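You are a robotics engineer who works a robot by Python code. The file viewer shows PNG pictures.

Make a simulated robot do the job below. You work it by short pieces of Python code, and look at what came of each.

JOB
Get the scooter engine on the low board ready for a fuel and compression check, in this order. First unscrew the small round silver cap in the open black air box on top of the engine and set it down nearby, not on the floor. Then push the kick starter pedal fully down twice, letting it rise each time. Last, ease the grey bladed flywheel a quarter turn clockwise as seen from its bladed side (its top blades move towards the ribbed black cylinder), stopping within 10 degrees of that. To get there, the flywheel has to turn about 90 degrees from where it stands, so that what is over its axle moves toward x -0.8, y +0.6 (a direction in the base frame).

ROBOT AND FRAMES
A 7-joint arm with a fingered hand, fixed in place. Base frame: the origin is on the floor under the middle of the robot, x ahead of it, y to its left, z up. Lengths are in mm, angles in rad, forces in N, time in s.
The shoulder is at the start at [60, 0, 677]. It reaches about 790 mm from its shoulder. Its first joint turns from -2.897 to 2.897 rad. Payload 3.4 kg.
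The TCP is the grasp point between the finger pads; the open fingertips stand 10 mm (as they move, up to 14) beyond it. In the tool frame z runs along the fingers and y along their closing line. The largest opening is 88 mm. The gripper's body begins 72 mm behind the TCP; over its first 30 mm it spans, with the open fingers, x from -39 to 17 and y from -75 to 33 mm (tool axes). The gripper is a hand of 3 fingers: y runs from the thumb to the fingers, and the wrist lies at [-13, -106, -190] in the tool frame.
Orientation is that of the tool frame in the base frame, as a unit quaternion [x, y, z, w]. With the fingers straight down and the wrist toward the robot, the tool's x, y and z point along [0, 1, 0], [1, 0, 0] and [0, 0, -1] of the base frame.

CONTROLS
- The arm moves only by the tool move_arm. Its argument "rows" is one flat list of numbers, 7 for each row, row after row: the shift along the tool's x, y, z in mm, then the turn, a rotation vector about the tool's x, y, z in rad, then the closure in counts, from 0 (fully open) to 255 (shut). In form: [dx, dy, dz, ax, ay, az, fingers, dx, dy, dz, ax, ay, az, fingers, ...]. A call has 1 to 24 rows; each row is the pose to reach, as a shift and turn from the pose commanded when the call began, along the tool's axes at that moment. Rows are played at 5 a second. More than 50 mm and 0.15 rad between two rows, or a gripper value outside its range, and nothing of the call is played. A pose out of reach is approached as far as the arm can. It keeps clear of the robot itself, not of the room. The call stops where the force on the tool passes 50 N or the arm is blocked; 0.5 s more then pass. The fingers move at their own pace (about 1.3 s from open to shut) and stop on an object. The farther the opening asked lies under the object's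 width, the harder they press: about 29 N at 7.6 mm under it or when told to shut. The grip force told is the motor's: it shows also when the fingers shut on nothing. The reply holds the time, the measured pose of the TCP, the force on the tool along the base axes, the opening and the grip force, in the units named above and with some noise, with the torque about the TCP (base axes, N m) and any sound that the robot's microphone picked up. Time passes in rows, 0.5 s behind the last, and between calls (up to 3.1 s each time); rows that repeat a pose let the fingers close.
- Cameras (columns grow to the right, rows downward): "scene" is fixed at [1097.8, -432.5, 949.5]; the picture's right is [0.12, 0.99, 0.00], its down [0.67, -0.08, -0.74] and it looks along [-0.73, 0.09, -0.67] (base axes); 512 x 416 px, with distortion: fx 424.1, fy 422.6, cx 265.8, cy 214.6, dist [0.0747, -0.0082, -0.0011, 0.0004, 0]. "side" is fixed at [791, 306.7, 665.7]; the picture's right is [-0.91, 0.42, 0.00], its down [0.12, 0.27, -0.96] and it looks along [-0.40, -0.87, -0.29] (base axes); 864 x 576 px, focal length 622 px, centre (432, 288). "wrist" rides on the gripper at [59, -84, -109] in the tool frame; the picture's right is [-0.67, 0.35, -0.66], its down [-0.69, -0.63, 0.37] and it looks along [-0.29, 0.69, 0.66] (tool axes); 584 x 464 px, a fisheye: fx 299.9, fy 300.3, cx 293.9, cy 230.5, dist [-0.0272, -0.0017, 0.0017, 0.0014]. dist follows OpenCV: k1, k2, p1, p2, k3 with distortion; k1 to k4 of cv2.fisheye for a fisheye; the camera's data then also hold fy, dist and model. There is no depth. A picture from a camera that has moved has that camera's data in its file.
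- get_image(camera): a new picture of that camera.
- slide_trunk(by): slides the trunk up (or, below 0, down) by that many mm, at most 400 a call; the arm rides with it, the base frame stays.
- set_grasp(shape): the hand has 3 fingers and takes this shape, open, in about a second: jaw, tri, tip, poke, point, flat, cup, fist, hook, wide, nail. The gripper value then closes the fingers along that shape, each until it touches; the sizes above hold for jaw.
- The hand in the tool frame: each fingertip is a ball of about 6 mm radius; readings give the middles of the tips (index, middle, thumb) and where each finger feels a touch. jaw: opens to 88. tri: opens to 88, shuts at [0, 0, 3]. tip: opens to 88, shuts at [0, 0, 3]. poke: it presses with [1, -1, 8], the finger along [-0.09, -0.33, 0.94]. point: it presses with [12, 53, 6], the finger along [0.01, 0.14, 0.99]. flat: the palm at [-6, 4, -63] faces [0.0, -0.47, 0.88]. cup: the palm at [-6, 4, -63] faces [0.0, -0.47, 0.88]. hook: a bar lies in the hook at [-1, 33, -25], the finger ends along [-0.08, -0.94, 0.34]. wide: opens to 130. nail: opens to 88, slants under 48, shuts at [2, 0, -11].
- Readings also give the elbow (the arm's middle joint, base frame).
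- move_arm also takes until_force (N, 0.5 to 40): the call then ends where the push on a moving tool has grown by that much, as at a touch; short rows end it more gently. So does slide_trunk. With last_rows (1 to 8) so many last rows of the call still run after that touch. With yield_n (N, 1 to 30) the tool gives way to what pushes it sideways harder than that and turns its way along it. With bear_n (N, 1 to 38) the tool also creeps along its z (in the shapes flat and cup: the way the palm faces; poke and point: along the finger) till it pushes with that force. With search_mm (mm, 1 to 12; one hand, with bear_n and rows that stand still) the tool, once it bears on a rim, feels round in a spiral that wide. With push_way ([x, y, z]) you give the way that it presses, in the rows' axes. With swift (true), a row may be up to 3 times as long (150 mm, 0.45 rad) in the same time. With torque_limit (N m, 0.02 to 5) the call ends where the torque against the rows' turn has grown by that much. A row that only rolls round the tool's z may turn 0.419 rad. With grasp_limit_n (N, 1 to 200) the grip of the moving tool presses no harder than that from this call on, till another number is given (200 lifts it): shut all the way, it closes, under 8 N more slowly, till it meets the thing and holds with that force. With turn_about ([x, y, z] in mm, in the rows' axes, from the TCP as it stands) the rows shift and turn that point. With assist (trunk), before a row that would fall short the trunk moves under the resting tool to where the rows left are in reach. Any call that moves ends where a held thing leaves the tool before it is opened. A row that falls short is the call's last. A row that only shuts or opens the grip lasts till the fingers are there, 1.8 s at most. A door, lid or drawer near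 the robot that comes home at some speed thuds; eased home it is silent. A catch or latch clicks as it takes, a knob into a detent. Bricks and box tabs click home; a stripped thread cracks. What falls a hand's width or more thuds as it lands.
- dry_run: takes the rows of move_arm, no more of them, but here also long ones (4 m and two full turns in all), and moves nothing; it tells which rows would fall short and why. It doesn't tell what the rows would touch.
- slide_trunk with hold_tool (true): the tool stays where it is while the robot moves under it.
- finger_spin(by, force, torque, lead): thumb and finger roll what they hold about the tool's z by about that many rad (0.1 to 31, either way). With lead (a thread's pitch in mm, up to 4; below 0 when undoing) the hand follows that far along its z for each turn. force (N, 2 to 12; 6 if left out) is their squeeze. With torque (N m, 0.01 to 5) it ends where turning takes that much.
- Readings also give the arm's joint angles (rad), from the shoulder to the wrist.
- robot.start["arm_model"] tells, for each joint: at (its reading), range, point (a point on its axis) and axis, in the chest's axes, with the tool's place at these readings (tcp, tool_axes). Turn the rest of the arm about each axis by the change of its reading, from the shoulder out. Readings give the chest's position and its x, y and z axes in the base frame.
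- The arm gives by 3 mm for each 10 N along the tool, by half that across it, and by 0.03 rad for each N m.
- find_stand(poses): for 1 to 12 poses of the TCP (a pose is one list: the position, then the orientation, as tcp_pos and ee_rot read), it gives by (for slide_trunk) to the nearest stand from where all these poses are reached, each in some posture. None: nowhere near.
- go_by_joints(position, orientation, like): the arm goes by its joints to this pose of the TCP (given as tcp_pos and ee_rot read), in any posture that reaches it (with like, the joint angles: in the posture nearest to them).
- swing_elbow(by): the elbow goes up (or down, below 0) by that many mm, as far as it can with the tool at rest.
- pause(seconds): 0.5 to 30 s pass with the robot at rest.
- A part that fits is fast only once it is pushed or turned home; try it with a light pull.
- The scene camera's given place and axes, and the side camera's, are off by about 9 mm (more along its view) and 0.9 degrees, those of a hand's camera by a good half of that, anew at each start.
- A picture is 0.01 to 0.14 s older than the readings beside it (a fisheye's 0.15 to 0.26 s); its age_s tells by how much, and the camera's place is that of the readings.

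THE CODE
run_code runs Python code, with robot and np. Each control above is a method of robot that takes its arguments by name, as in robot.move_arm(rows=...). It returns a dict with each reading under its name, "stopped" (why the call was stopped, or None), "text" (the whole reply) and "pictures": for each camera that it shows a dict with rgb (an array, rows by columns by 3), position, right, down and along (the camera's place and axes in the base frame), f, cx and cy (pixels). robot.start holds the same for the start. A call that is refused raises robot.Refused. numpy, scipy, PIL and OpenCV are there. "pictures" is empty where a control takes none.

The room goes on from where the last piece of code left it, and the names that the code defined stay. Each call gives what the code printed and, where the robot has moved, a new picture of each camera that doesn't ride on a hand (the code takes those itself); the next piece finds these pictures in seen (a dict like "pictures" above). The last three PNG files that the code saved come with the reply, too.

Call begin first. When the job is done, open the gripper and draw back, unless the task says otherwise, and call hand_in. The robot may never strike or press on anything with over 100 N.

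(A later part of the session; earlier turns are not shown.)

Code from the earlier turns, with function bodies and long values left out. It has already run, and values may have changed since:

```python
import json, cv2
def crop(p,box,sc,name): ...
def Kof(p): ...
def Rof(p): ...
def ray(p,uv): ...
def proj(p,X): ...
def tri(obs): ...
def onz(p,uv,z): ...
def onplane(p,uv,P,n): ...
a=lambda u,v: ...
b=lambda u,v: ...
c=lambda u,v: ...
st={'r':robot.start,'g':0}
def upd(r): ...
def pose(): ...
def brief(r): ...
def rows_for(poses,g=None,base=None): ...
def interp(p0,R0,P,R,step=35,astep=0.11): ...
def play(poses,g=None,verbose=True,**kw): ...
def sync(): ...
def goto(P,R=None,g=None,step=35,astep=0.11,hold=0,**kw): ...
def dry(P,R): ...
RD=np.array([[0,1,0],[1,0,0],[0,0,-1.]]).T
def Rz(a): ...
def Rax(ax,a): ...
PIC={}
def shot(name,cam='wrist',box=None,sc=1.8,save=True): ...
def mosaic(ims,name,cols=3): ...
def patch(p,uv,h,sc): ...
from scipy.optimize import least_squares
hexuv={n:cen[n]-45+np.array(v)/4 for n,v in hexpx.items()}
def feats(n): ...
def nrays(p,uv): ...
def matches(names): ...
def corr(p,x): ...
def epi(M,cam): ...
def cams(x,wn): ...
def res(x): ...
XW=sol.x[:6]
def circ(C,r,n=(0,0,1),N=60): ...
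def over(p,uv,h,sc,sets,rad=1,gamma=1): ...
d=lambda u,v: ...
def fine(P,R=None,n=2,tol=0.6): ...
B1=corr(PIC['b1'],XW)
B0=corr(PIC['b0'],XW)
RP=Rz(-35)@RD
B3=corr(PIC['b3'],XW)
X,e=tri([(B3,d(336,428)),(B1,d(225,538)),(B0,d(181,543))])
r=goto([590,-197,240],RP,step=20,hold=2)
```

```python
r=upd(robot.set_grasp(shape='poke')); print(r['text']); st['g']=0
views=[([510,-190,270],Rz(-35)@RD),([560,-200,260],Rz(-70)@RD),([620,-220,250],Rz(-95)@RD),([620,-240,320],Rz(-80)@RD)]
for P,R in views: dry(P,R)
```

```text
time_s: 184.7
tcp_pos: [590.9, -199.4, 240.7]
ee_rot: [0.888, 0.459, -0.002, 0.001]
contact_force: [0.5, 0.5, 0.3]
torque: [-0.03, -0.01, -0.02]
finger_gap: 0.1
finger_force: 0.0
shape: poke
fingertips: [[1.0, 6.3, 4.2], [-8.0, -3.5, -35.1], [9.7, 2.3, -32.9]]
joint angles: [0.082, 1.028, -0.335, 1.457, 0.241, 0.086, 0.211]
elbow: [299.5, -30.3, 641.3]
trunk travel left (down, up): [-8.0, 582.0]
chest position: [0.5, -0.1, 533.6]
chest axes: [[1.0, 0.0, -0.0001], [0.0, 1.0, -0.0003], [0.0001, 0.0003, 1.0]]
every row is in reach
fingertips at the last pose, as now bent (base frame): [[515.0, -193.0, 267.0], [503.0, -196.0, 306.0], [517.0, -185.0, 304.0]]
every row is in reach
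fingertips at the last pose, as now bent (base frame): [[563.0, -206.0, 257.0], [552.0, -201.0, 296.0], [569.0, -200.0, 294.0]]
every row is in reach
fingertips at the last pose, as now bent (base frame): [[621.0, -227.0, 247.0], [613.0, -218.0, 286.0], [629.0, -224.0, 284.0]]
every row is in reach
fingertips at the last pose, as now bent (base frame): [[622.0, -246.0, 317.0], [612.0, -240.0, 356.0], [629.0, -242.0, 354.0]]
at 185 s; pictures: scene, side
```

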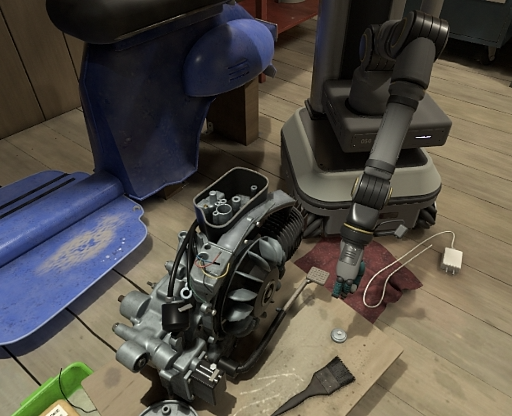

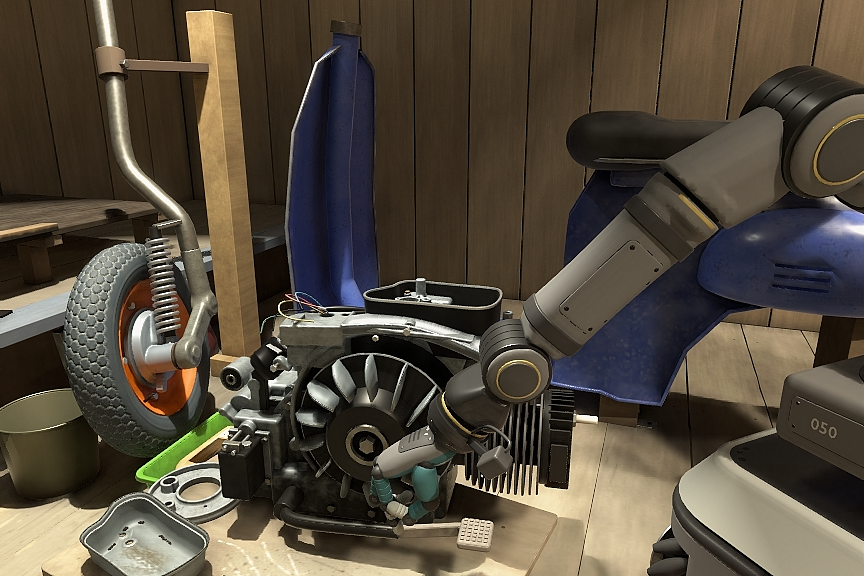

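```python
sync()
for i,(P,R) in enumerate(views):
    r=goto(P,R,hold=2,step=25,astep=0.1)
    if r['stopped']: break
    shot('k%d'%i,save=False); shot('ks%d'%i,'side',save=False)
big=lambda p,s=1.6: cv2.resize(np.asarray(p['rgb']).astype(np.uint8),None,fx=s,fy=s,interpolation=cv2.INTER_CUBIC)
mosaic([big(PIC['k%d'%i]) for i in range(4)],'m.png',2)
```

```text
{'stopped': None, 'time_s': 186.2, 'tcp_pos': [510.1, -188.7, 269.3], 'ee_rot': [0.886, 0.463, 0.001, 0.002], 'contact_force': [-0.2, 0.0, -0.4], 'torque': [-0.03, 0.02, 0.01], 'finger_gap': 0.1, 'finger_force': 0.0, 'joint angles': [0.122, 0.73, -0.279, 1.911, 0.178, -0.103, 0.152], 'elbow': [255.4, -33.4, 704.6]}
{'stopped': None, 'time_s': 188.2, 'tcp_pos': [559.7, -199.8, 258.6], 'ee_rot': [0.985, 0.173, -0.001, 0.002], 'contact_force': [0.5, -0.5, 0.1], 'torque': [0.01, -0.02, -0.03], 'finger_gap': 0.1, 'finger_force': 0.1, 'joint angles': [-0.408, 1.246, -0.939, 1.468, 0.565, 0.473, 0.824], 'elbow': [302.9, 75.5, 599.0]}
{'stopped': None, 'time_s': 190.5, 'tcp_pos': [618.0, -218.7, 248.1], 'ee_rot': [0.999, -0.044, 0.0, 0.001], 'contact_force': [-0.4, -0.5, 1.1], 'torque': [0.0, 0.02, -0.02], 'finger_gap': 0.1, 'finger_force': 0.1, 'joint angles': [0.063, 1.696, -1.225, 0.262, 0.606, 1.265, 1.517], 'elbow': [315.4, -45.6, 492.4]}
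{'stopped': None, 'time_s': 191.7, 'tcp_pos': [617.9, -239.0, 317.1], 'ee_rot': [0.996, 0.086, 0.001, -0.002], 'contact_force': [0.1, 0.6, 0.0], 'torque': [0.01, 0.01, 0.04], 'finger_gap': 0.1, 'finger_force': 0.1, 'joint angles': [-0.176, 1.415, -1.143, 0.88, 0.625, 0.935, 1.011], 'elbow': [320.8, 14.1, 563.2]}
at 192 s; pictures: scene, side, m.png
```

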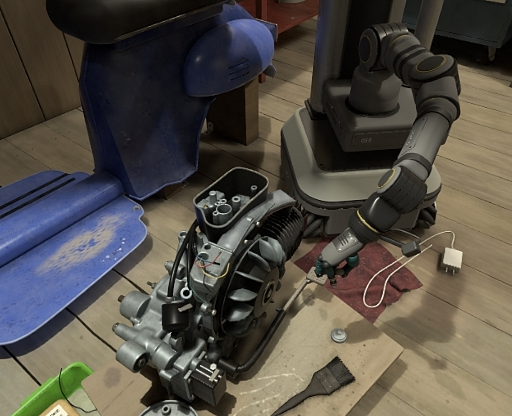

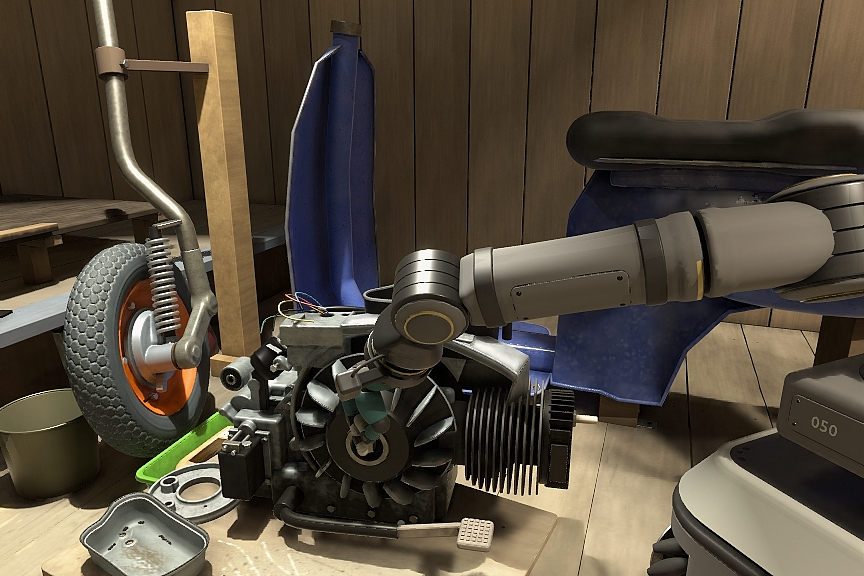

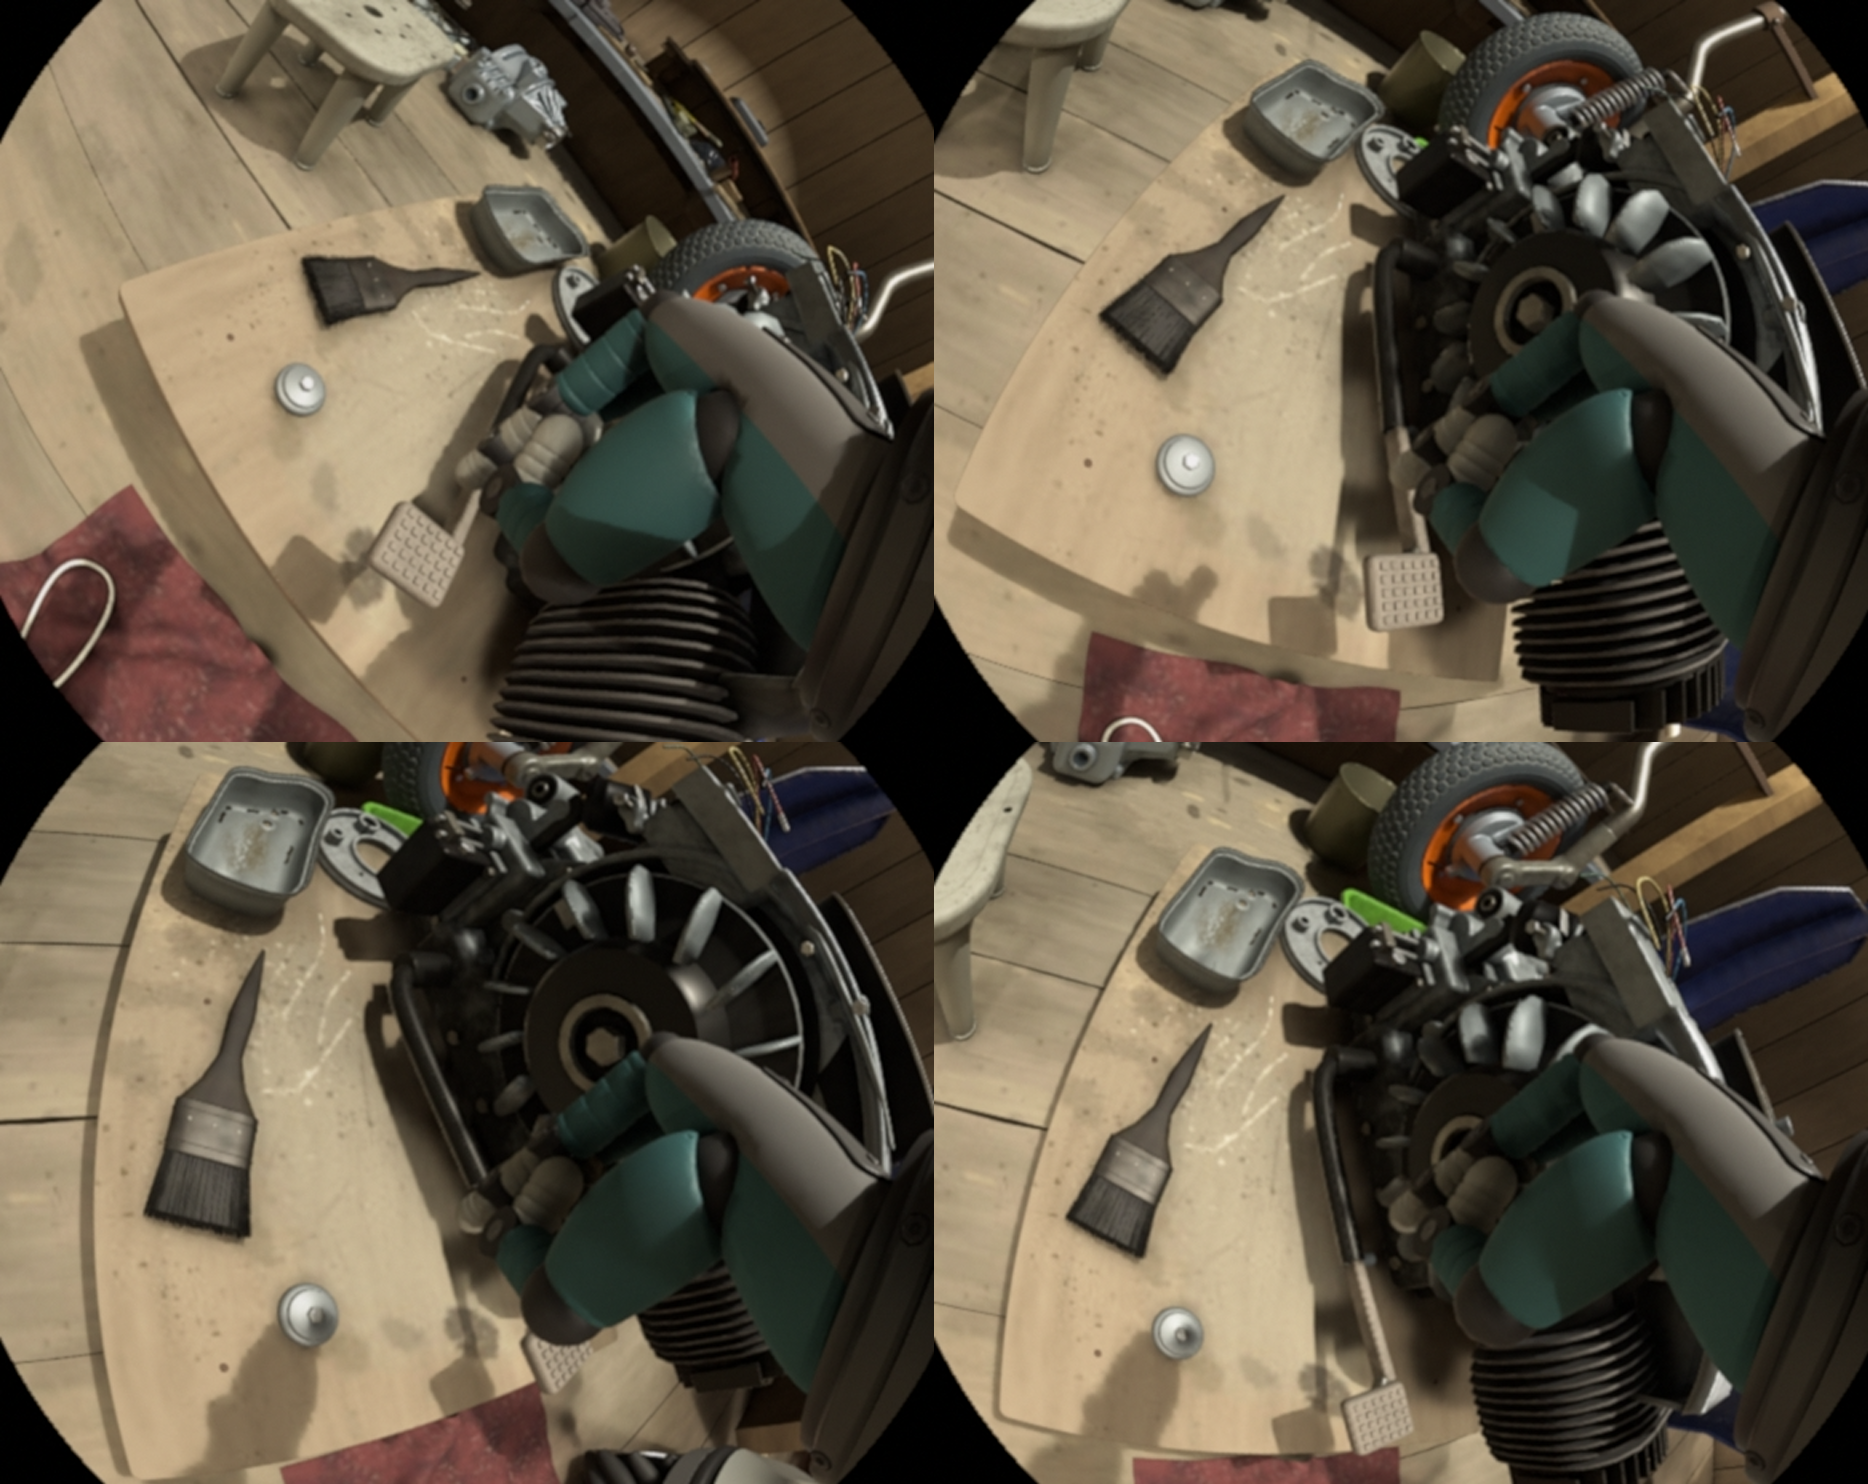

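```python
wn=['w0','w1','w2']+['v%d'%i for i in range(6)]+['b0','b1','b2','b3','b5','b6','k0','k1','k2','k3']
M=matches(wn)
e=epi(M,{n:corr(PIC[n],XW) for n in wn})
M=[(m[0],m[1],m[2][abs(x)<4][:60],m[3][abs(x)<4][:60]) for m,x in zip(M,e) if (abs(x)<4).sum()>5 and np.linalg.norm(PIC[m[0]]['position']-PIC[m[1]]['position'])>20]
print(len(M),sum(len(m[2]) for m in M))
x0=np.zeros(6+6*len(wn));x0[:6]=XW
sol=least_squares(res,x0,x_scale=np.tile([1,1,1,.003,.003,.003],1+len(wn)),max_nfev=15)
print(XW[:3],np.degrees(XW[3:])); XW=sol.x[:6]; print(XW[:3],np.degrees(XW[3:]))
cam=cams(sol.x,wn); print(np.median(abs(np.concatenate(epi(M,cam)))))
print(tri([(cam[n],hexuv[n]) for n in hexuv])[0])
pc_={n:np.round(proj(cam[n],[485,-228,180])) for n in ['k0','k1','k3','b0']}
pv_={n:np.round(proj(cam[n],[670,-438,130])) for n in ['k1','k2','k3','b0']}
hb_={n:np.round(proj(cam[n],[579,-353,248])) for n in ['k1','k2','b1','b0']}
print(pc_,pv_,hb_)
gm=lambda im,g=0.6:(255*(im/255.)**g).astype(np.uint8)
mosaic([patch(cam[n],pc_[n],40,5) for n in pc_]+[gm(patch(cam[n],pv_[n],40,5)) for n in pv_]+[gm(patch(cam[n],hb_[n],40,5)) for n in hb_],'m.png',4)
```

```text
151 5551
[-3.64 -4.97  0.83] [0.24 0.64 0.19]
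[-4.65 -4.49  1.58] [0.02 0.72 0.44]
0.16300805580845673
[ 459.26 -455.81  444.09]
{'k0': array([263., 353.]), 'k1': array([300., 374.]), 'k3': array([282., 425.]), 'b0': array([148., 412.])} {'k1': array([293., 159.]), 'k2': array([260., 143.]), 'k3': array([254., 202.]), 'b0': array([264., 322.])} {'k1': array([373., 195.]), 'k2': array([378., 192.]), 'b1': array([384., 373.]), 'b0': array([259., 362.])}
at 192 s; pictures: m.png
```

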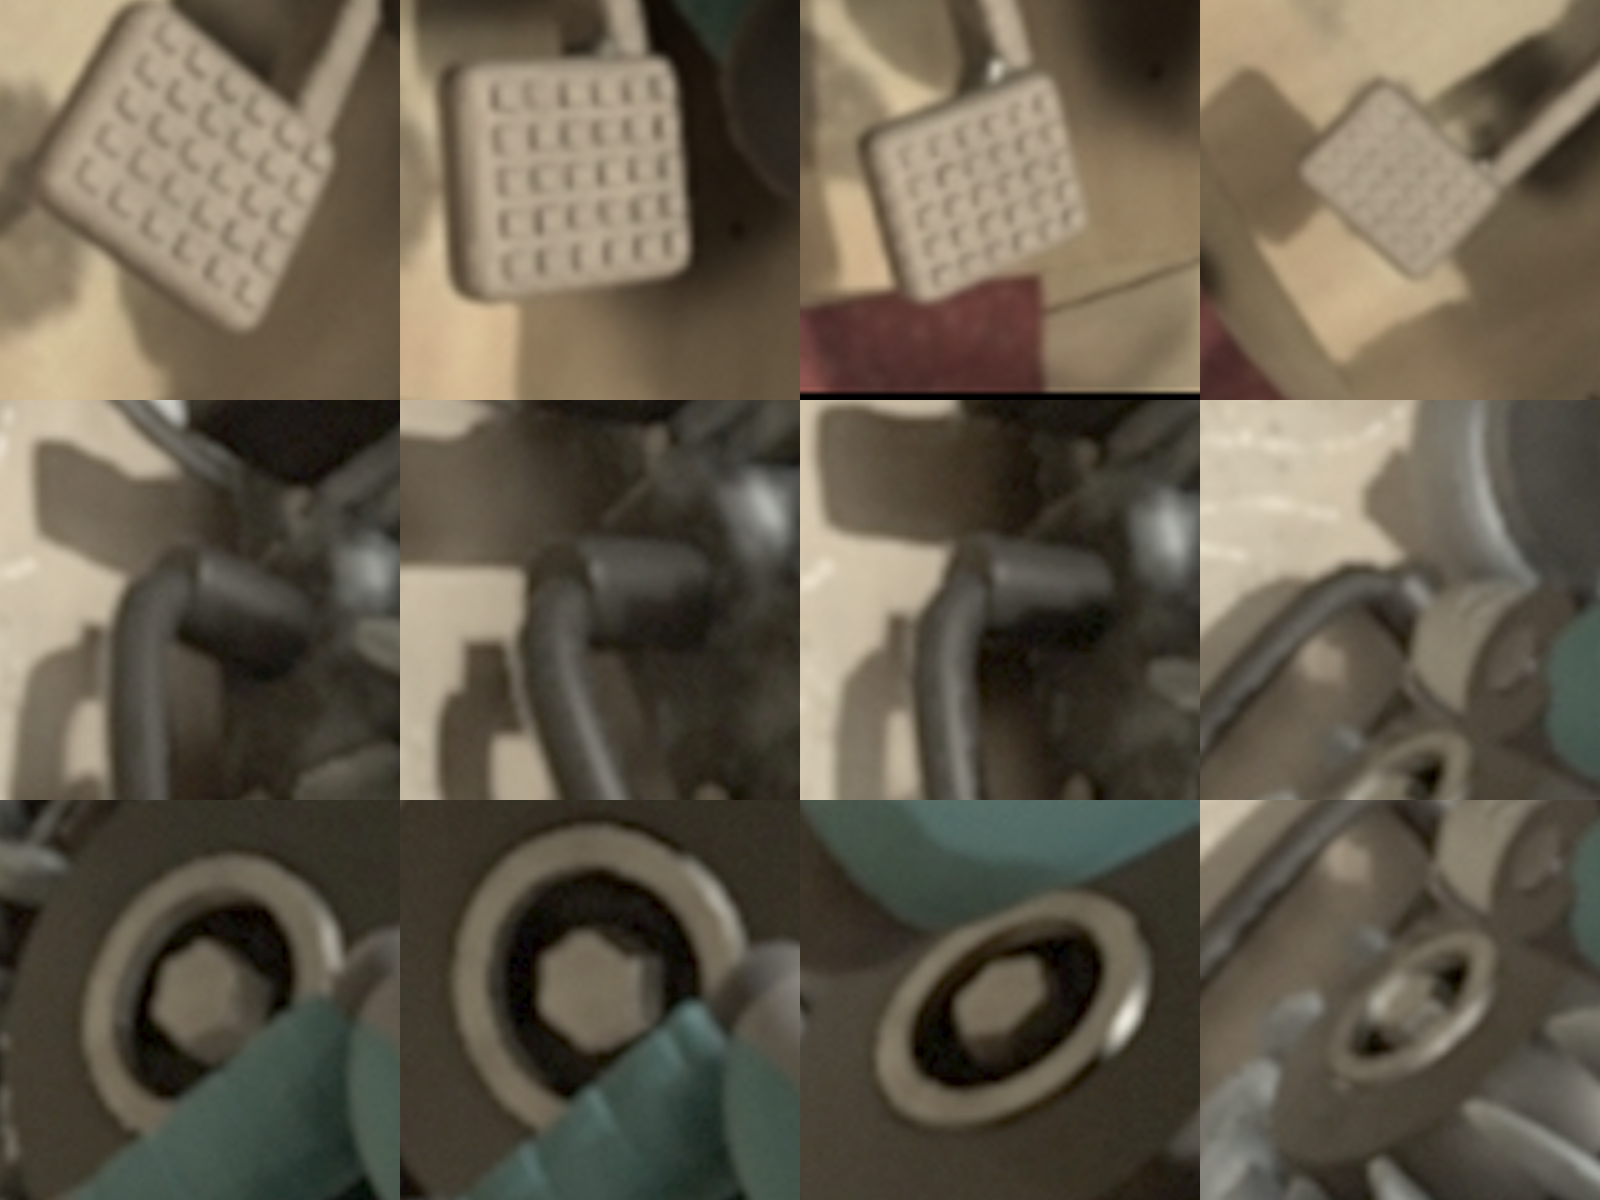

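```python
def T(cd,obs):
    ks=list(cd)
    return tri([(cam[ks[int(u//400)]],cd[ks[int(u//400)]]-40+np.array([u%400,v%400])/5) for u,v in obs])
# pedal corner studs
A=T(pc_,[(168,36),(503,97),(910,158)])   # outer, pivot side
Bq=T(pc_,[(316,155),(658,90),(1040,103)]) # inner, pivot side
Cq=T(pc_,[(250,292),(670,245),(1072,213)]) # inner, far
Dq=T(pc_,[(92,175),(514,268),(942,279)]) # outer, far
for q in (A,Bq,Cq,Dq): print(q)
PED=(A[0]+Bq[0]+Cq[0]+Dq[0])/4; nn=np.cross(Dq[0]-Bq[0],Cq[0]-A[0]); nn/=np.linalg.norm(nn); print('PED',PED,nn,(A[0]-Bq[0]+Dq[0]-Cq[0])/2)
print('pivot',T(pv_,[(172,590),(560,590),(968,583)]))
HUB,e=T(hb_,[(193,1000),(589,990),(997,995),(1398,992)]);print('hub',HUB,e)
print('ring',T(hb_,[(212,1000),(598,980),(1011,1008),(1412,1005)]))
```

```text
(array([ 511.36, -221.64,  183.2 ]), array([0.24, 0.42, 0.31]))
(array([ 491.61, -249.51,  182.43]), array([0.62, 0.27, 0.35]))
(array([ 469.15, -234.38,  181.76]), array([0.34, 0.68, 0.39]))
(array([ 489.43, -205.55,  183.6 ]), array([0.48, 0.43, 0.31]))
PED [ 490.39 -227.77  182.74] [-0.03 -0.03  1.  ] [20.01 28.35  1.3 ]
pivot (array([ 678.47, -440.66,  121.53]), array([0.41, 0.73, 0.44]))
hub [ 580.69 -352.81  247.2 ] [1.45 0.83 0.37 1.14]
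ring (array([ 578.3 , -358.18,  247.25]), array([0.88, 1.09, 0.46, 0.83]))
at 192 s; pictures: none, as the robot has not moved
```

```python
NV=np.array([0.585,0.811,0]);NV/=np.linalg.norm(NV);UV=np.array([-NV[1],NV[0],0]);ZV=np.array([0,0,1.])
PIV=np.array([678.5,-440.7,121.5])
RK=Rz(-50)@RD@Rax([1,0,0],-8)
print(RK@[-0.09,-0.33,0.94],RK@[-13,-106,-190])
tipl=np.array([1.0,6.3,4.2])
def ped(a): return PIV+Rax(NV,a)@(PED+[0,0,6]-PIV)
print(ped(0),ped(10),ped(-10))
Pk=PED+[0,0,6]-RK@tipl
dry(Pk+[0,0,40],RK); dry(Pk+[0,0,-85],RK)
r=goto([560,-205,300],Rz(-60)@RD,step=25,astep=0.1)
r=goto(Pk+[0,0,50],RK,step=25,astep=0.1)
r=goto(Pk+[0,0,15],RK,step=12,hold=2); fine(Pk+[0,0,15],RK,n=1); print(st['r']['text'])
shot('p0'); shot('ps0','side',box=(380,380,620,576),sc=4)
```

```text
[-0.19  0.09 -0.98] [-94.43  92.31 173.4 ]
[ 490.39 -227.77  188.74] [ 503.27 -237.07  235.85] [ 484.33 -223.4   139.6 ]
every row is in reach
fingertips at the last pose, as now bent (base frame): [[486.0, -221.0, 230.0], [473.0, -221.0, 270.0], [483.0, -213.0, 265.0]]
every row is in reach
fingertips at the last pose, as now bent (base frame): [[486.0, -221.0, 105.0], [473.0, -221.0, 145.0], [483.0, -213.0, 140.0]]
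{'stopped': None, 'time_s': 193.3, 'tcp_pos': [559.6, -204.3, 300.5], 'ee_rot': [0.966, 0.26, -0.001, 0.002], 'contact_force': [-0.8, 0.0, 0.3], 'torque': [-0.01, 0.01, 0.0], 'finger_gap': 0.1, 'finger_force': 0.1, 'joint angles': [-0.377, 1.075, -0.902, 1.567, 0.607, 0.382, 0.503], 'elbow': [294.3, 63.1, 642.0]}
{'stopped': None, 'time_s': 194.7, 'tcp_pos': [484.5, -221.6, 241.3], 'ee_rot': [0.938, 0.34, 0.025, 0.066], 'contact_force': [-1.0, -0.5, -0.1], 'torque': [0.02, -0.01, 0.01], 'finger_gap': 0.1, 'finger_force': 0.0, 'joint angles': [-0.091, 0.894, -0.496, 1.972, 0.452, -0.304, 0.286], 'elbow': [281.2, 4.4, 675.9]}
{'stopped': None, 'time_s': 195.8, 'tcp_pos': [484.0, -222.4, 206.4], 'ee_rot': [0.938, 0.34, 0.025, 0.065], 'contact_force': [0.1, 0.2, -1.1], 'torque': [0.06, -0.01, 0.03], 'finger_gap': 0.1, 'finger_force': 0.0, 'joint angles': [-0.049, 1.004, -0.445, 1.913, 0.452, -0.358, 0.316], 'elbow': [296.7, -5.1, 652.5]}
fine [ 486.6 -223.1  208.6]
time_s: 196.3
tcp_pos: [486.6, -223.1, 208.6]
ee_rot: [0.938, 0.34, 0.026, 0.065]
contact_force: [-1.1, 0.1, -0.2]
torque: [-0.01, -0.01, -0.01]
finger_gap: 0.1
finger_force: 0.0
shape: poke
fingertips: [[2.2, -0.4, 2.1], [-8.1, -2.3, -38.9], [4.8, -3.4, -33.9]]
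joint angles: [-0.047, 1.005, -0.447, 1.906, 0.452, -0.353, 0.314]
elbow: [297.8, -5.1, 650.1]
joints allow a turn about the tool's z of: [2.618, -3.316]
trunk travel left (down, up): [-8.0, 582.0]
chest position: [-0.1, 0.6, 536.1]
chest axes: [[1.0, 0.0, 0.0001], [0.0, 1.0, -0.0003], [-0.0001, 0.0003, 1.0]]
at 196 s; pictures: scene, side, p0.png, ps0.png
```

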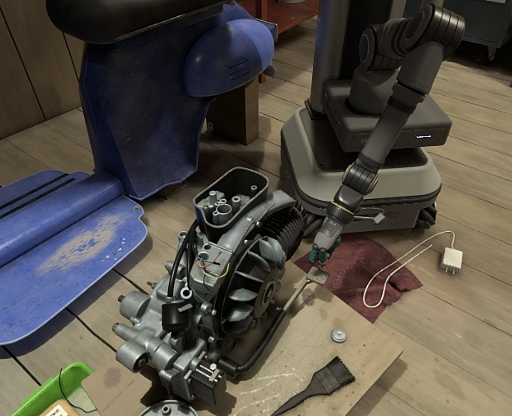

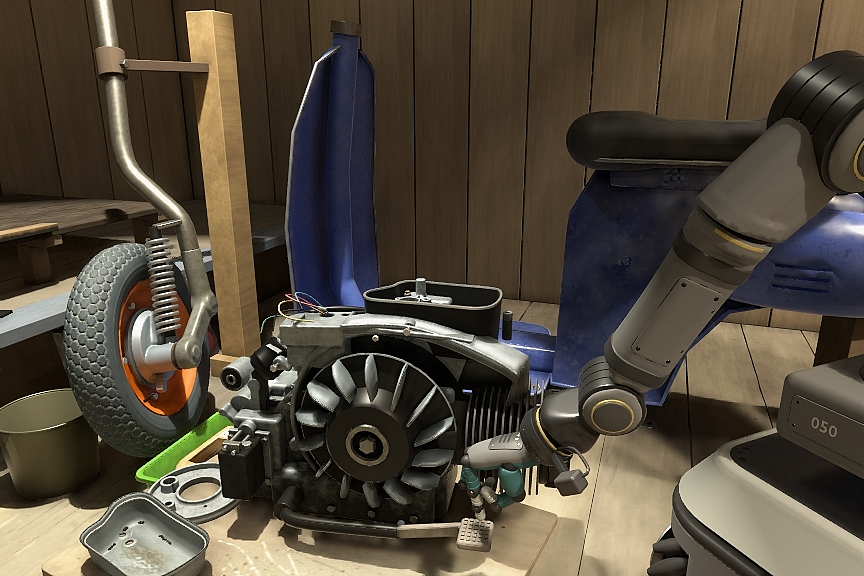

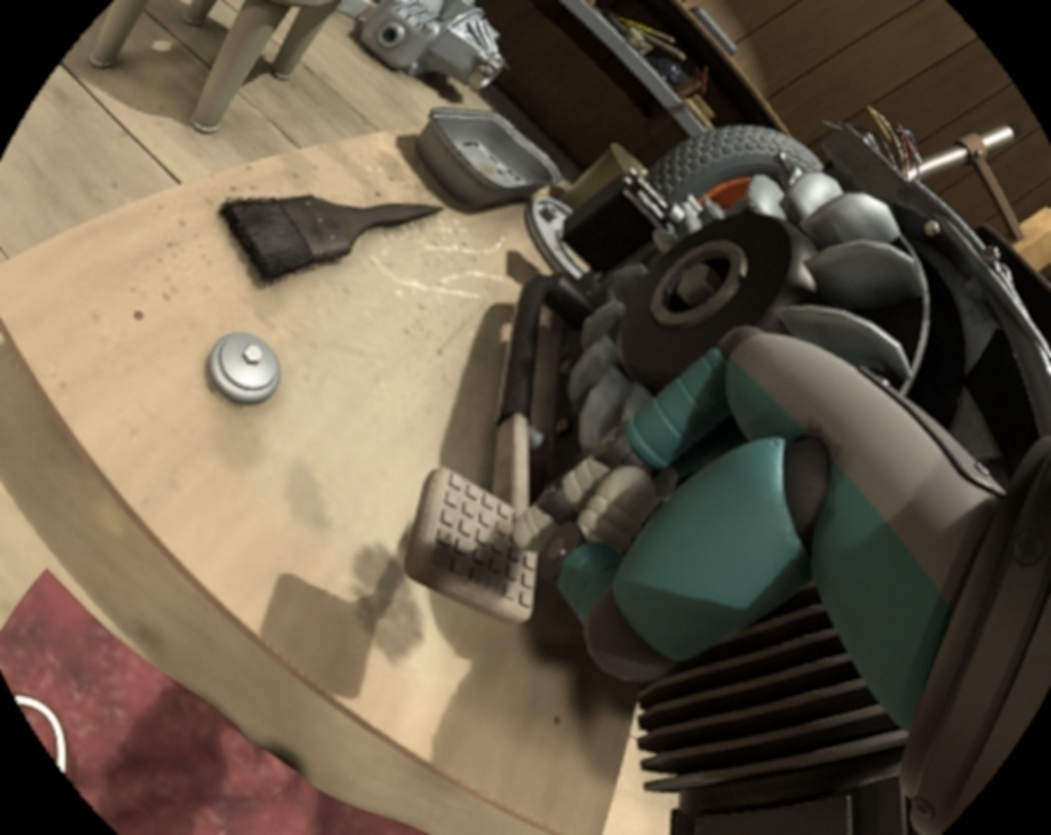

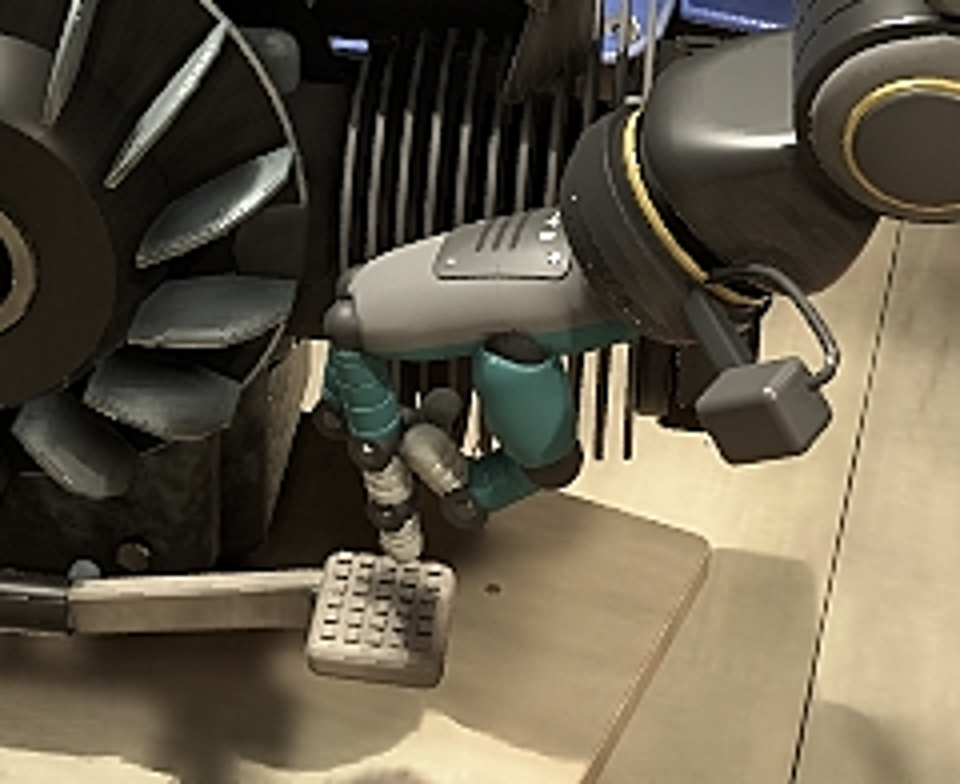

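```python
tipl=np.array([2.2,-0.4,2.1])
C0=PED+[0,0,6]-2*UV
def pk(a): return PIV+Rax(NV,-a)@(C0-PIV)-RK@tipl
def line(r,a=None):
    P,R=pose(); tip=P+R@np.array(r['fingertips'][0])
    print(a,'tcp',P,'tip',tip,'F',r.get('mean force',r['contact_force']),'ft',r['fingertips'][0],'touch',r.get('touch'),'stop',r['stopped'],[l for l in r['text'].split('\n') if 'sound' in l or 'hear' in l or 'micro' in l])
sync()
r=goto(pk(0)+[0,0,6],RK,step=5,hold=1,verbose=False);line(r)
for a_ in [0,1,2,4,6,8]:
    r=goto(pk(a_),RK,step=4,hold=2,until_force=15,verbose=False); line(r,a_)
    if r['stopped']: break
shot('p1'); shot('ps1','side',box=(260,340,620,576),sc=3)
```

```text
None tcp [ 488.6 -230.9  195.5] tip [ 490.19 -229.39  193.36] F [0.4, -0.4, -0.4] ft [2.2, -0.4, 2.1] touch None stop None []
0 tcp [ 491.2 -230.4  190.7] tip [ 492.79 -228.89  188.56] F [0.12, -0.1, -0.55] ft [2.2, -0.4, 2.1] touch None stop None []
1 tcp [ 489.5 -229.8  188.7] tip [ 491.86 -229.96  186.3 ] F [-1.34, -0.64, 7.29] ft [1.7, 1.3, 2.6] touch [[3.2, 1.4, 9.5], None, None] stop None []
2 tcp [ 488.7 -228.1  183. ] tip [ 491.06 -228.26  180.6 ] F [-1.85, -0.26, 8.99] ft [1.7, 1.3, 2.6] touch [[5.1, 3.2, 8.8], None, None] stop None []
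4 tcp [ 487.5 -229.   174.7] tip [ 489.87 -229.15  172.31] F [0.15, 1.69, 10.29] ft [1.7, 1.3, 2.6] touch [[3.7, 3.0, 8.9], None, None] stop None []
6 tcp [ 487.5 -226.7  165.2] tip [ 488.84 -225.65  162.59] F [0.63, 2.14, 11.02] ft [1.7, -0.3, 2.6] touch [[3.7, 3.6, 8.5], None, None] stop None []
8 tcp [ 485.1 -226.9  154.9] tip [ 487.27 -226.21  153.71] F [-1.28, 2.19, 10.9] ft [2.1, 0.7, 1.3] touch [[4.0, 3.4, 8.8], None, None] stop None []
at 205 s; pictures: scene, side, p1.png, ps1.png
```

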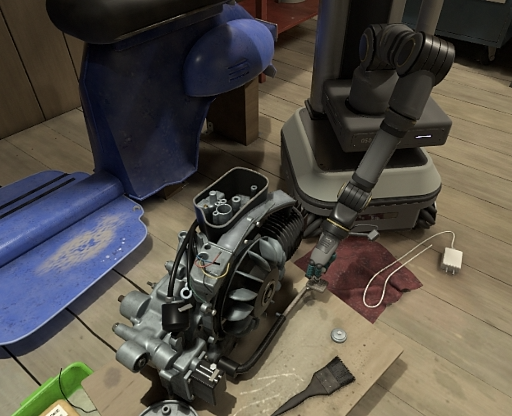

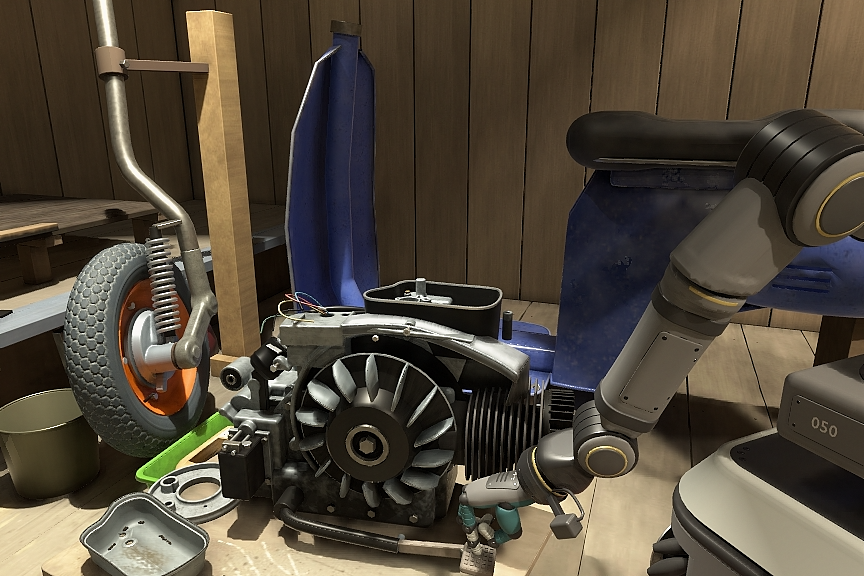

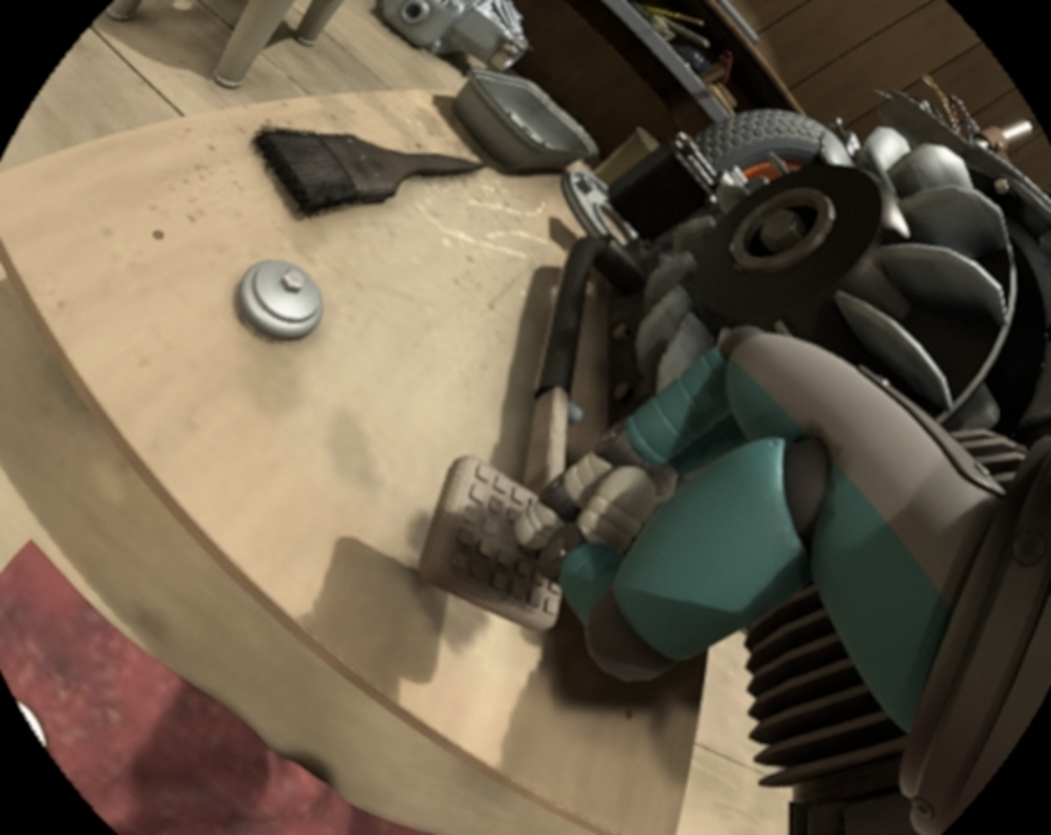

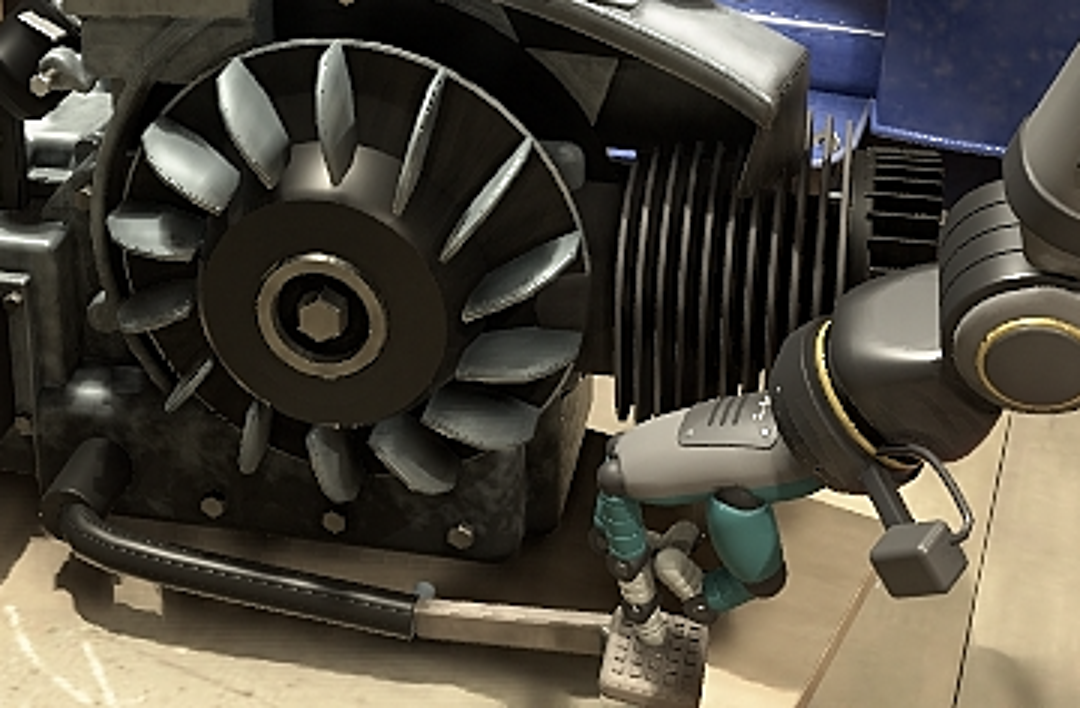

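```python
for a_ in [10,11,12,13,14,15,16,17,18,19]:
    r=goto(pk(a_),RK,step=3,hold=2,until_force=12,verbose=False); line(r,a_)
    if r['stopped'] or r['contact_force'][2]>23: break
shot('p2'); shot('ps2','side',box=(260,340,620,576),sc=3); shot('pc2','scene',box=(200,240,400,400),sc=5)
```

```text
10 tcp [ 486.  -226.6  146.3] tip [ 483.48 -219.61  146.9 ] F [0.44, -2.02, 10.79] ft [2.6, -6.8, -1.6] touch [[5.6, -6.0, 6.6], None, None] stop None ['heard: click']
11 tcp [ 483.6 -226.4  141. ] tip [ 480.7  -218.81  142.32] F [0.7, -1.5, 10.63] ft [2.7, -7.4, -2.4] touch [[5.7, -6.8, 5.1], None, None] stop None []
12 tcp [ 485.5 -227.1  136. ] tip [ 482.87 -217.08  136.27] F [0.26, -1.2, 11.3] ft [4.5, -9.2, -1.6] touch [[5.8, -7.3, 5.0], None, None] stop None []
13 tcp [ 484.1 -225.5  130.6] tip [ 481.36 -217.67  131.  ] F [0.13, -1.68, 12.26] ft [3.0, -7.6, -1.5] touch [[5.9, -7.8, 5.5], None, None] stop None []
14 tcp [ 484.5 -225.7  126.3] tip [ 481.78 -217.86  126.7 ] F [0.04, -1.54, 12.28] ft [3.0, -7.6, -1.5] touch [[6.0, -8.9, 5.0], None, None] stop None ['heard: thud']
!! time_s: 213.0
tcp_pos: [484.8, -227.9, 126.7]
ee_rot: [0.936, 0.343, 0.027, 0.067]
contact_force: [0.2, -3.9, 20.7]
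mean force: [-0.44, -2.76, 20.29]
torque: [0.17, -0.02, 0.01]
finger_gap: 0.1
finger_force: 0.1
shape: poke
fingertips: [[4.2, -10.2, -3.0], [-8.1, -2.3, -38.9], [4.8, -3.4, -33.9]]
touch: [[6.2, -9.5, 4.3], -, -]
joint angles: [0.028, 1.286, -0.375, 1.703, 0.469, -0.442, 0.349]
elbow: [320.5, -20.5, 580.7]
joints allow a turn about the tool's z of: [0.175, -2.443]
trunk travel left (down, up): [-8.0, 582.0]
chest position: [-0.8, 0.9, 536.4]
chest axes: [[1.0, -0.0001, 0.0015], [0.0001, 1.0, -0.0009], [-0.0015, 0.0009, 1.0]]
15 tcp [ 484.8 -227.9  126.7] tip [ 481.2  -217.16  128.22] F [-0.44, -2.76, 20.29] ft [4.2, -10.2, -3.0] touch [[6.2, -9.5, 4.3], None, None] stop None []
!! time_s: 214.4
tcp_pos: [484.9, -227.6, 126.3]
ee_rot: [0.936, 0.344, 0.029, 0.065]
contact_force: [-4.9, 3.8, 10.8]
torque: [0.18, 0.09, 0.02]
finger_gap: 0.1
finger_force: 0.0
shape: poke
fingertips: [[5.2, -15.6, -6.2], [-8.1, -2.3, -38.9], [4.8, -3.4, -33.9]]
touch: [[8.4, -15.6, 0.2], -, -]
joint angles: [0.04, 1.279, -0.367, 1.707, 0.454, -0.445, 0.356]
elbow: [319.2, -24.7, 578.3]
joints allow a turn about the tool's z of: [0.175, -2.443]
trunk travel left (down, up): [-10.0, 580.0]
chest position: [-0.6, 0.9, 535.9]
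chest axes: [[1.0, 0.0003, 0.0008], [-0.0003, 1.0, -0.0006], [-0.0008, 0.0006, 1.0]]
stopped in row 5: the force on the tool changed by as much as was asked; the commanded pose now lies on the row's line, as far along as the tool got
16 tcp [ 484.9 -227.6  126.3] tip [ 478.25 -211.82  130.28] F [-4.9, 3.8, 10.8] ft [5.2, -15.6, -6.2] touch [[8.4, -15.6, 0.2], None, None] stop stopped in row 5: the force on the tool changed by as much as was asked; the commanded pose now lies on the row's line, as far along as the tool got []
at 214 s; pictures: scene, side, p2.png, ps2.png, pc2.png
```

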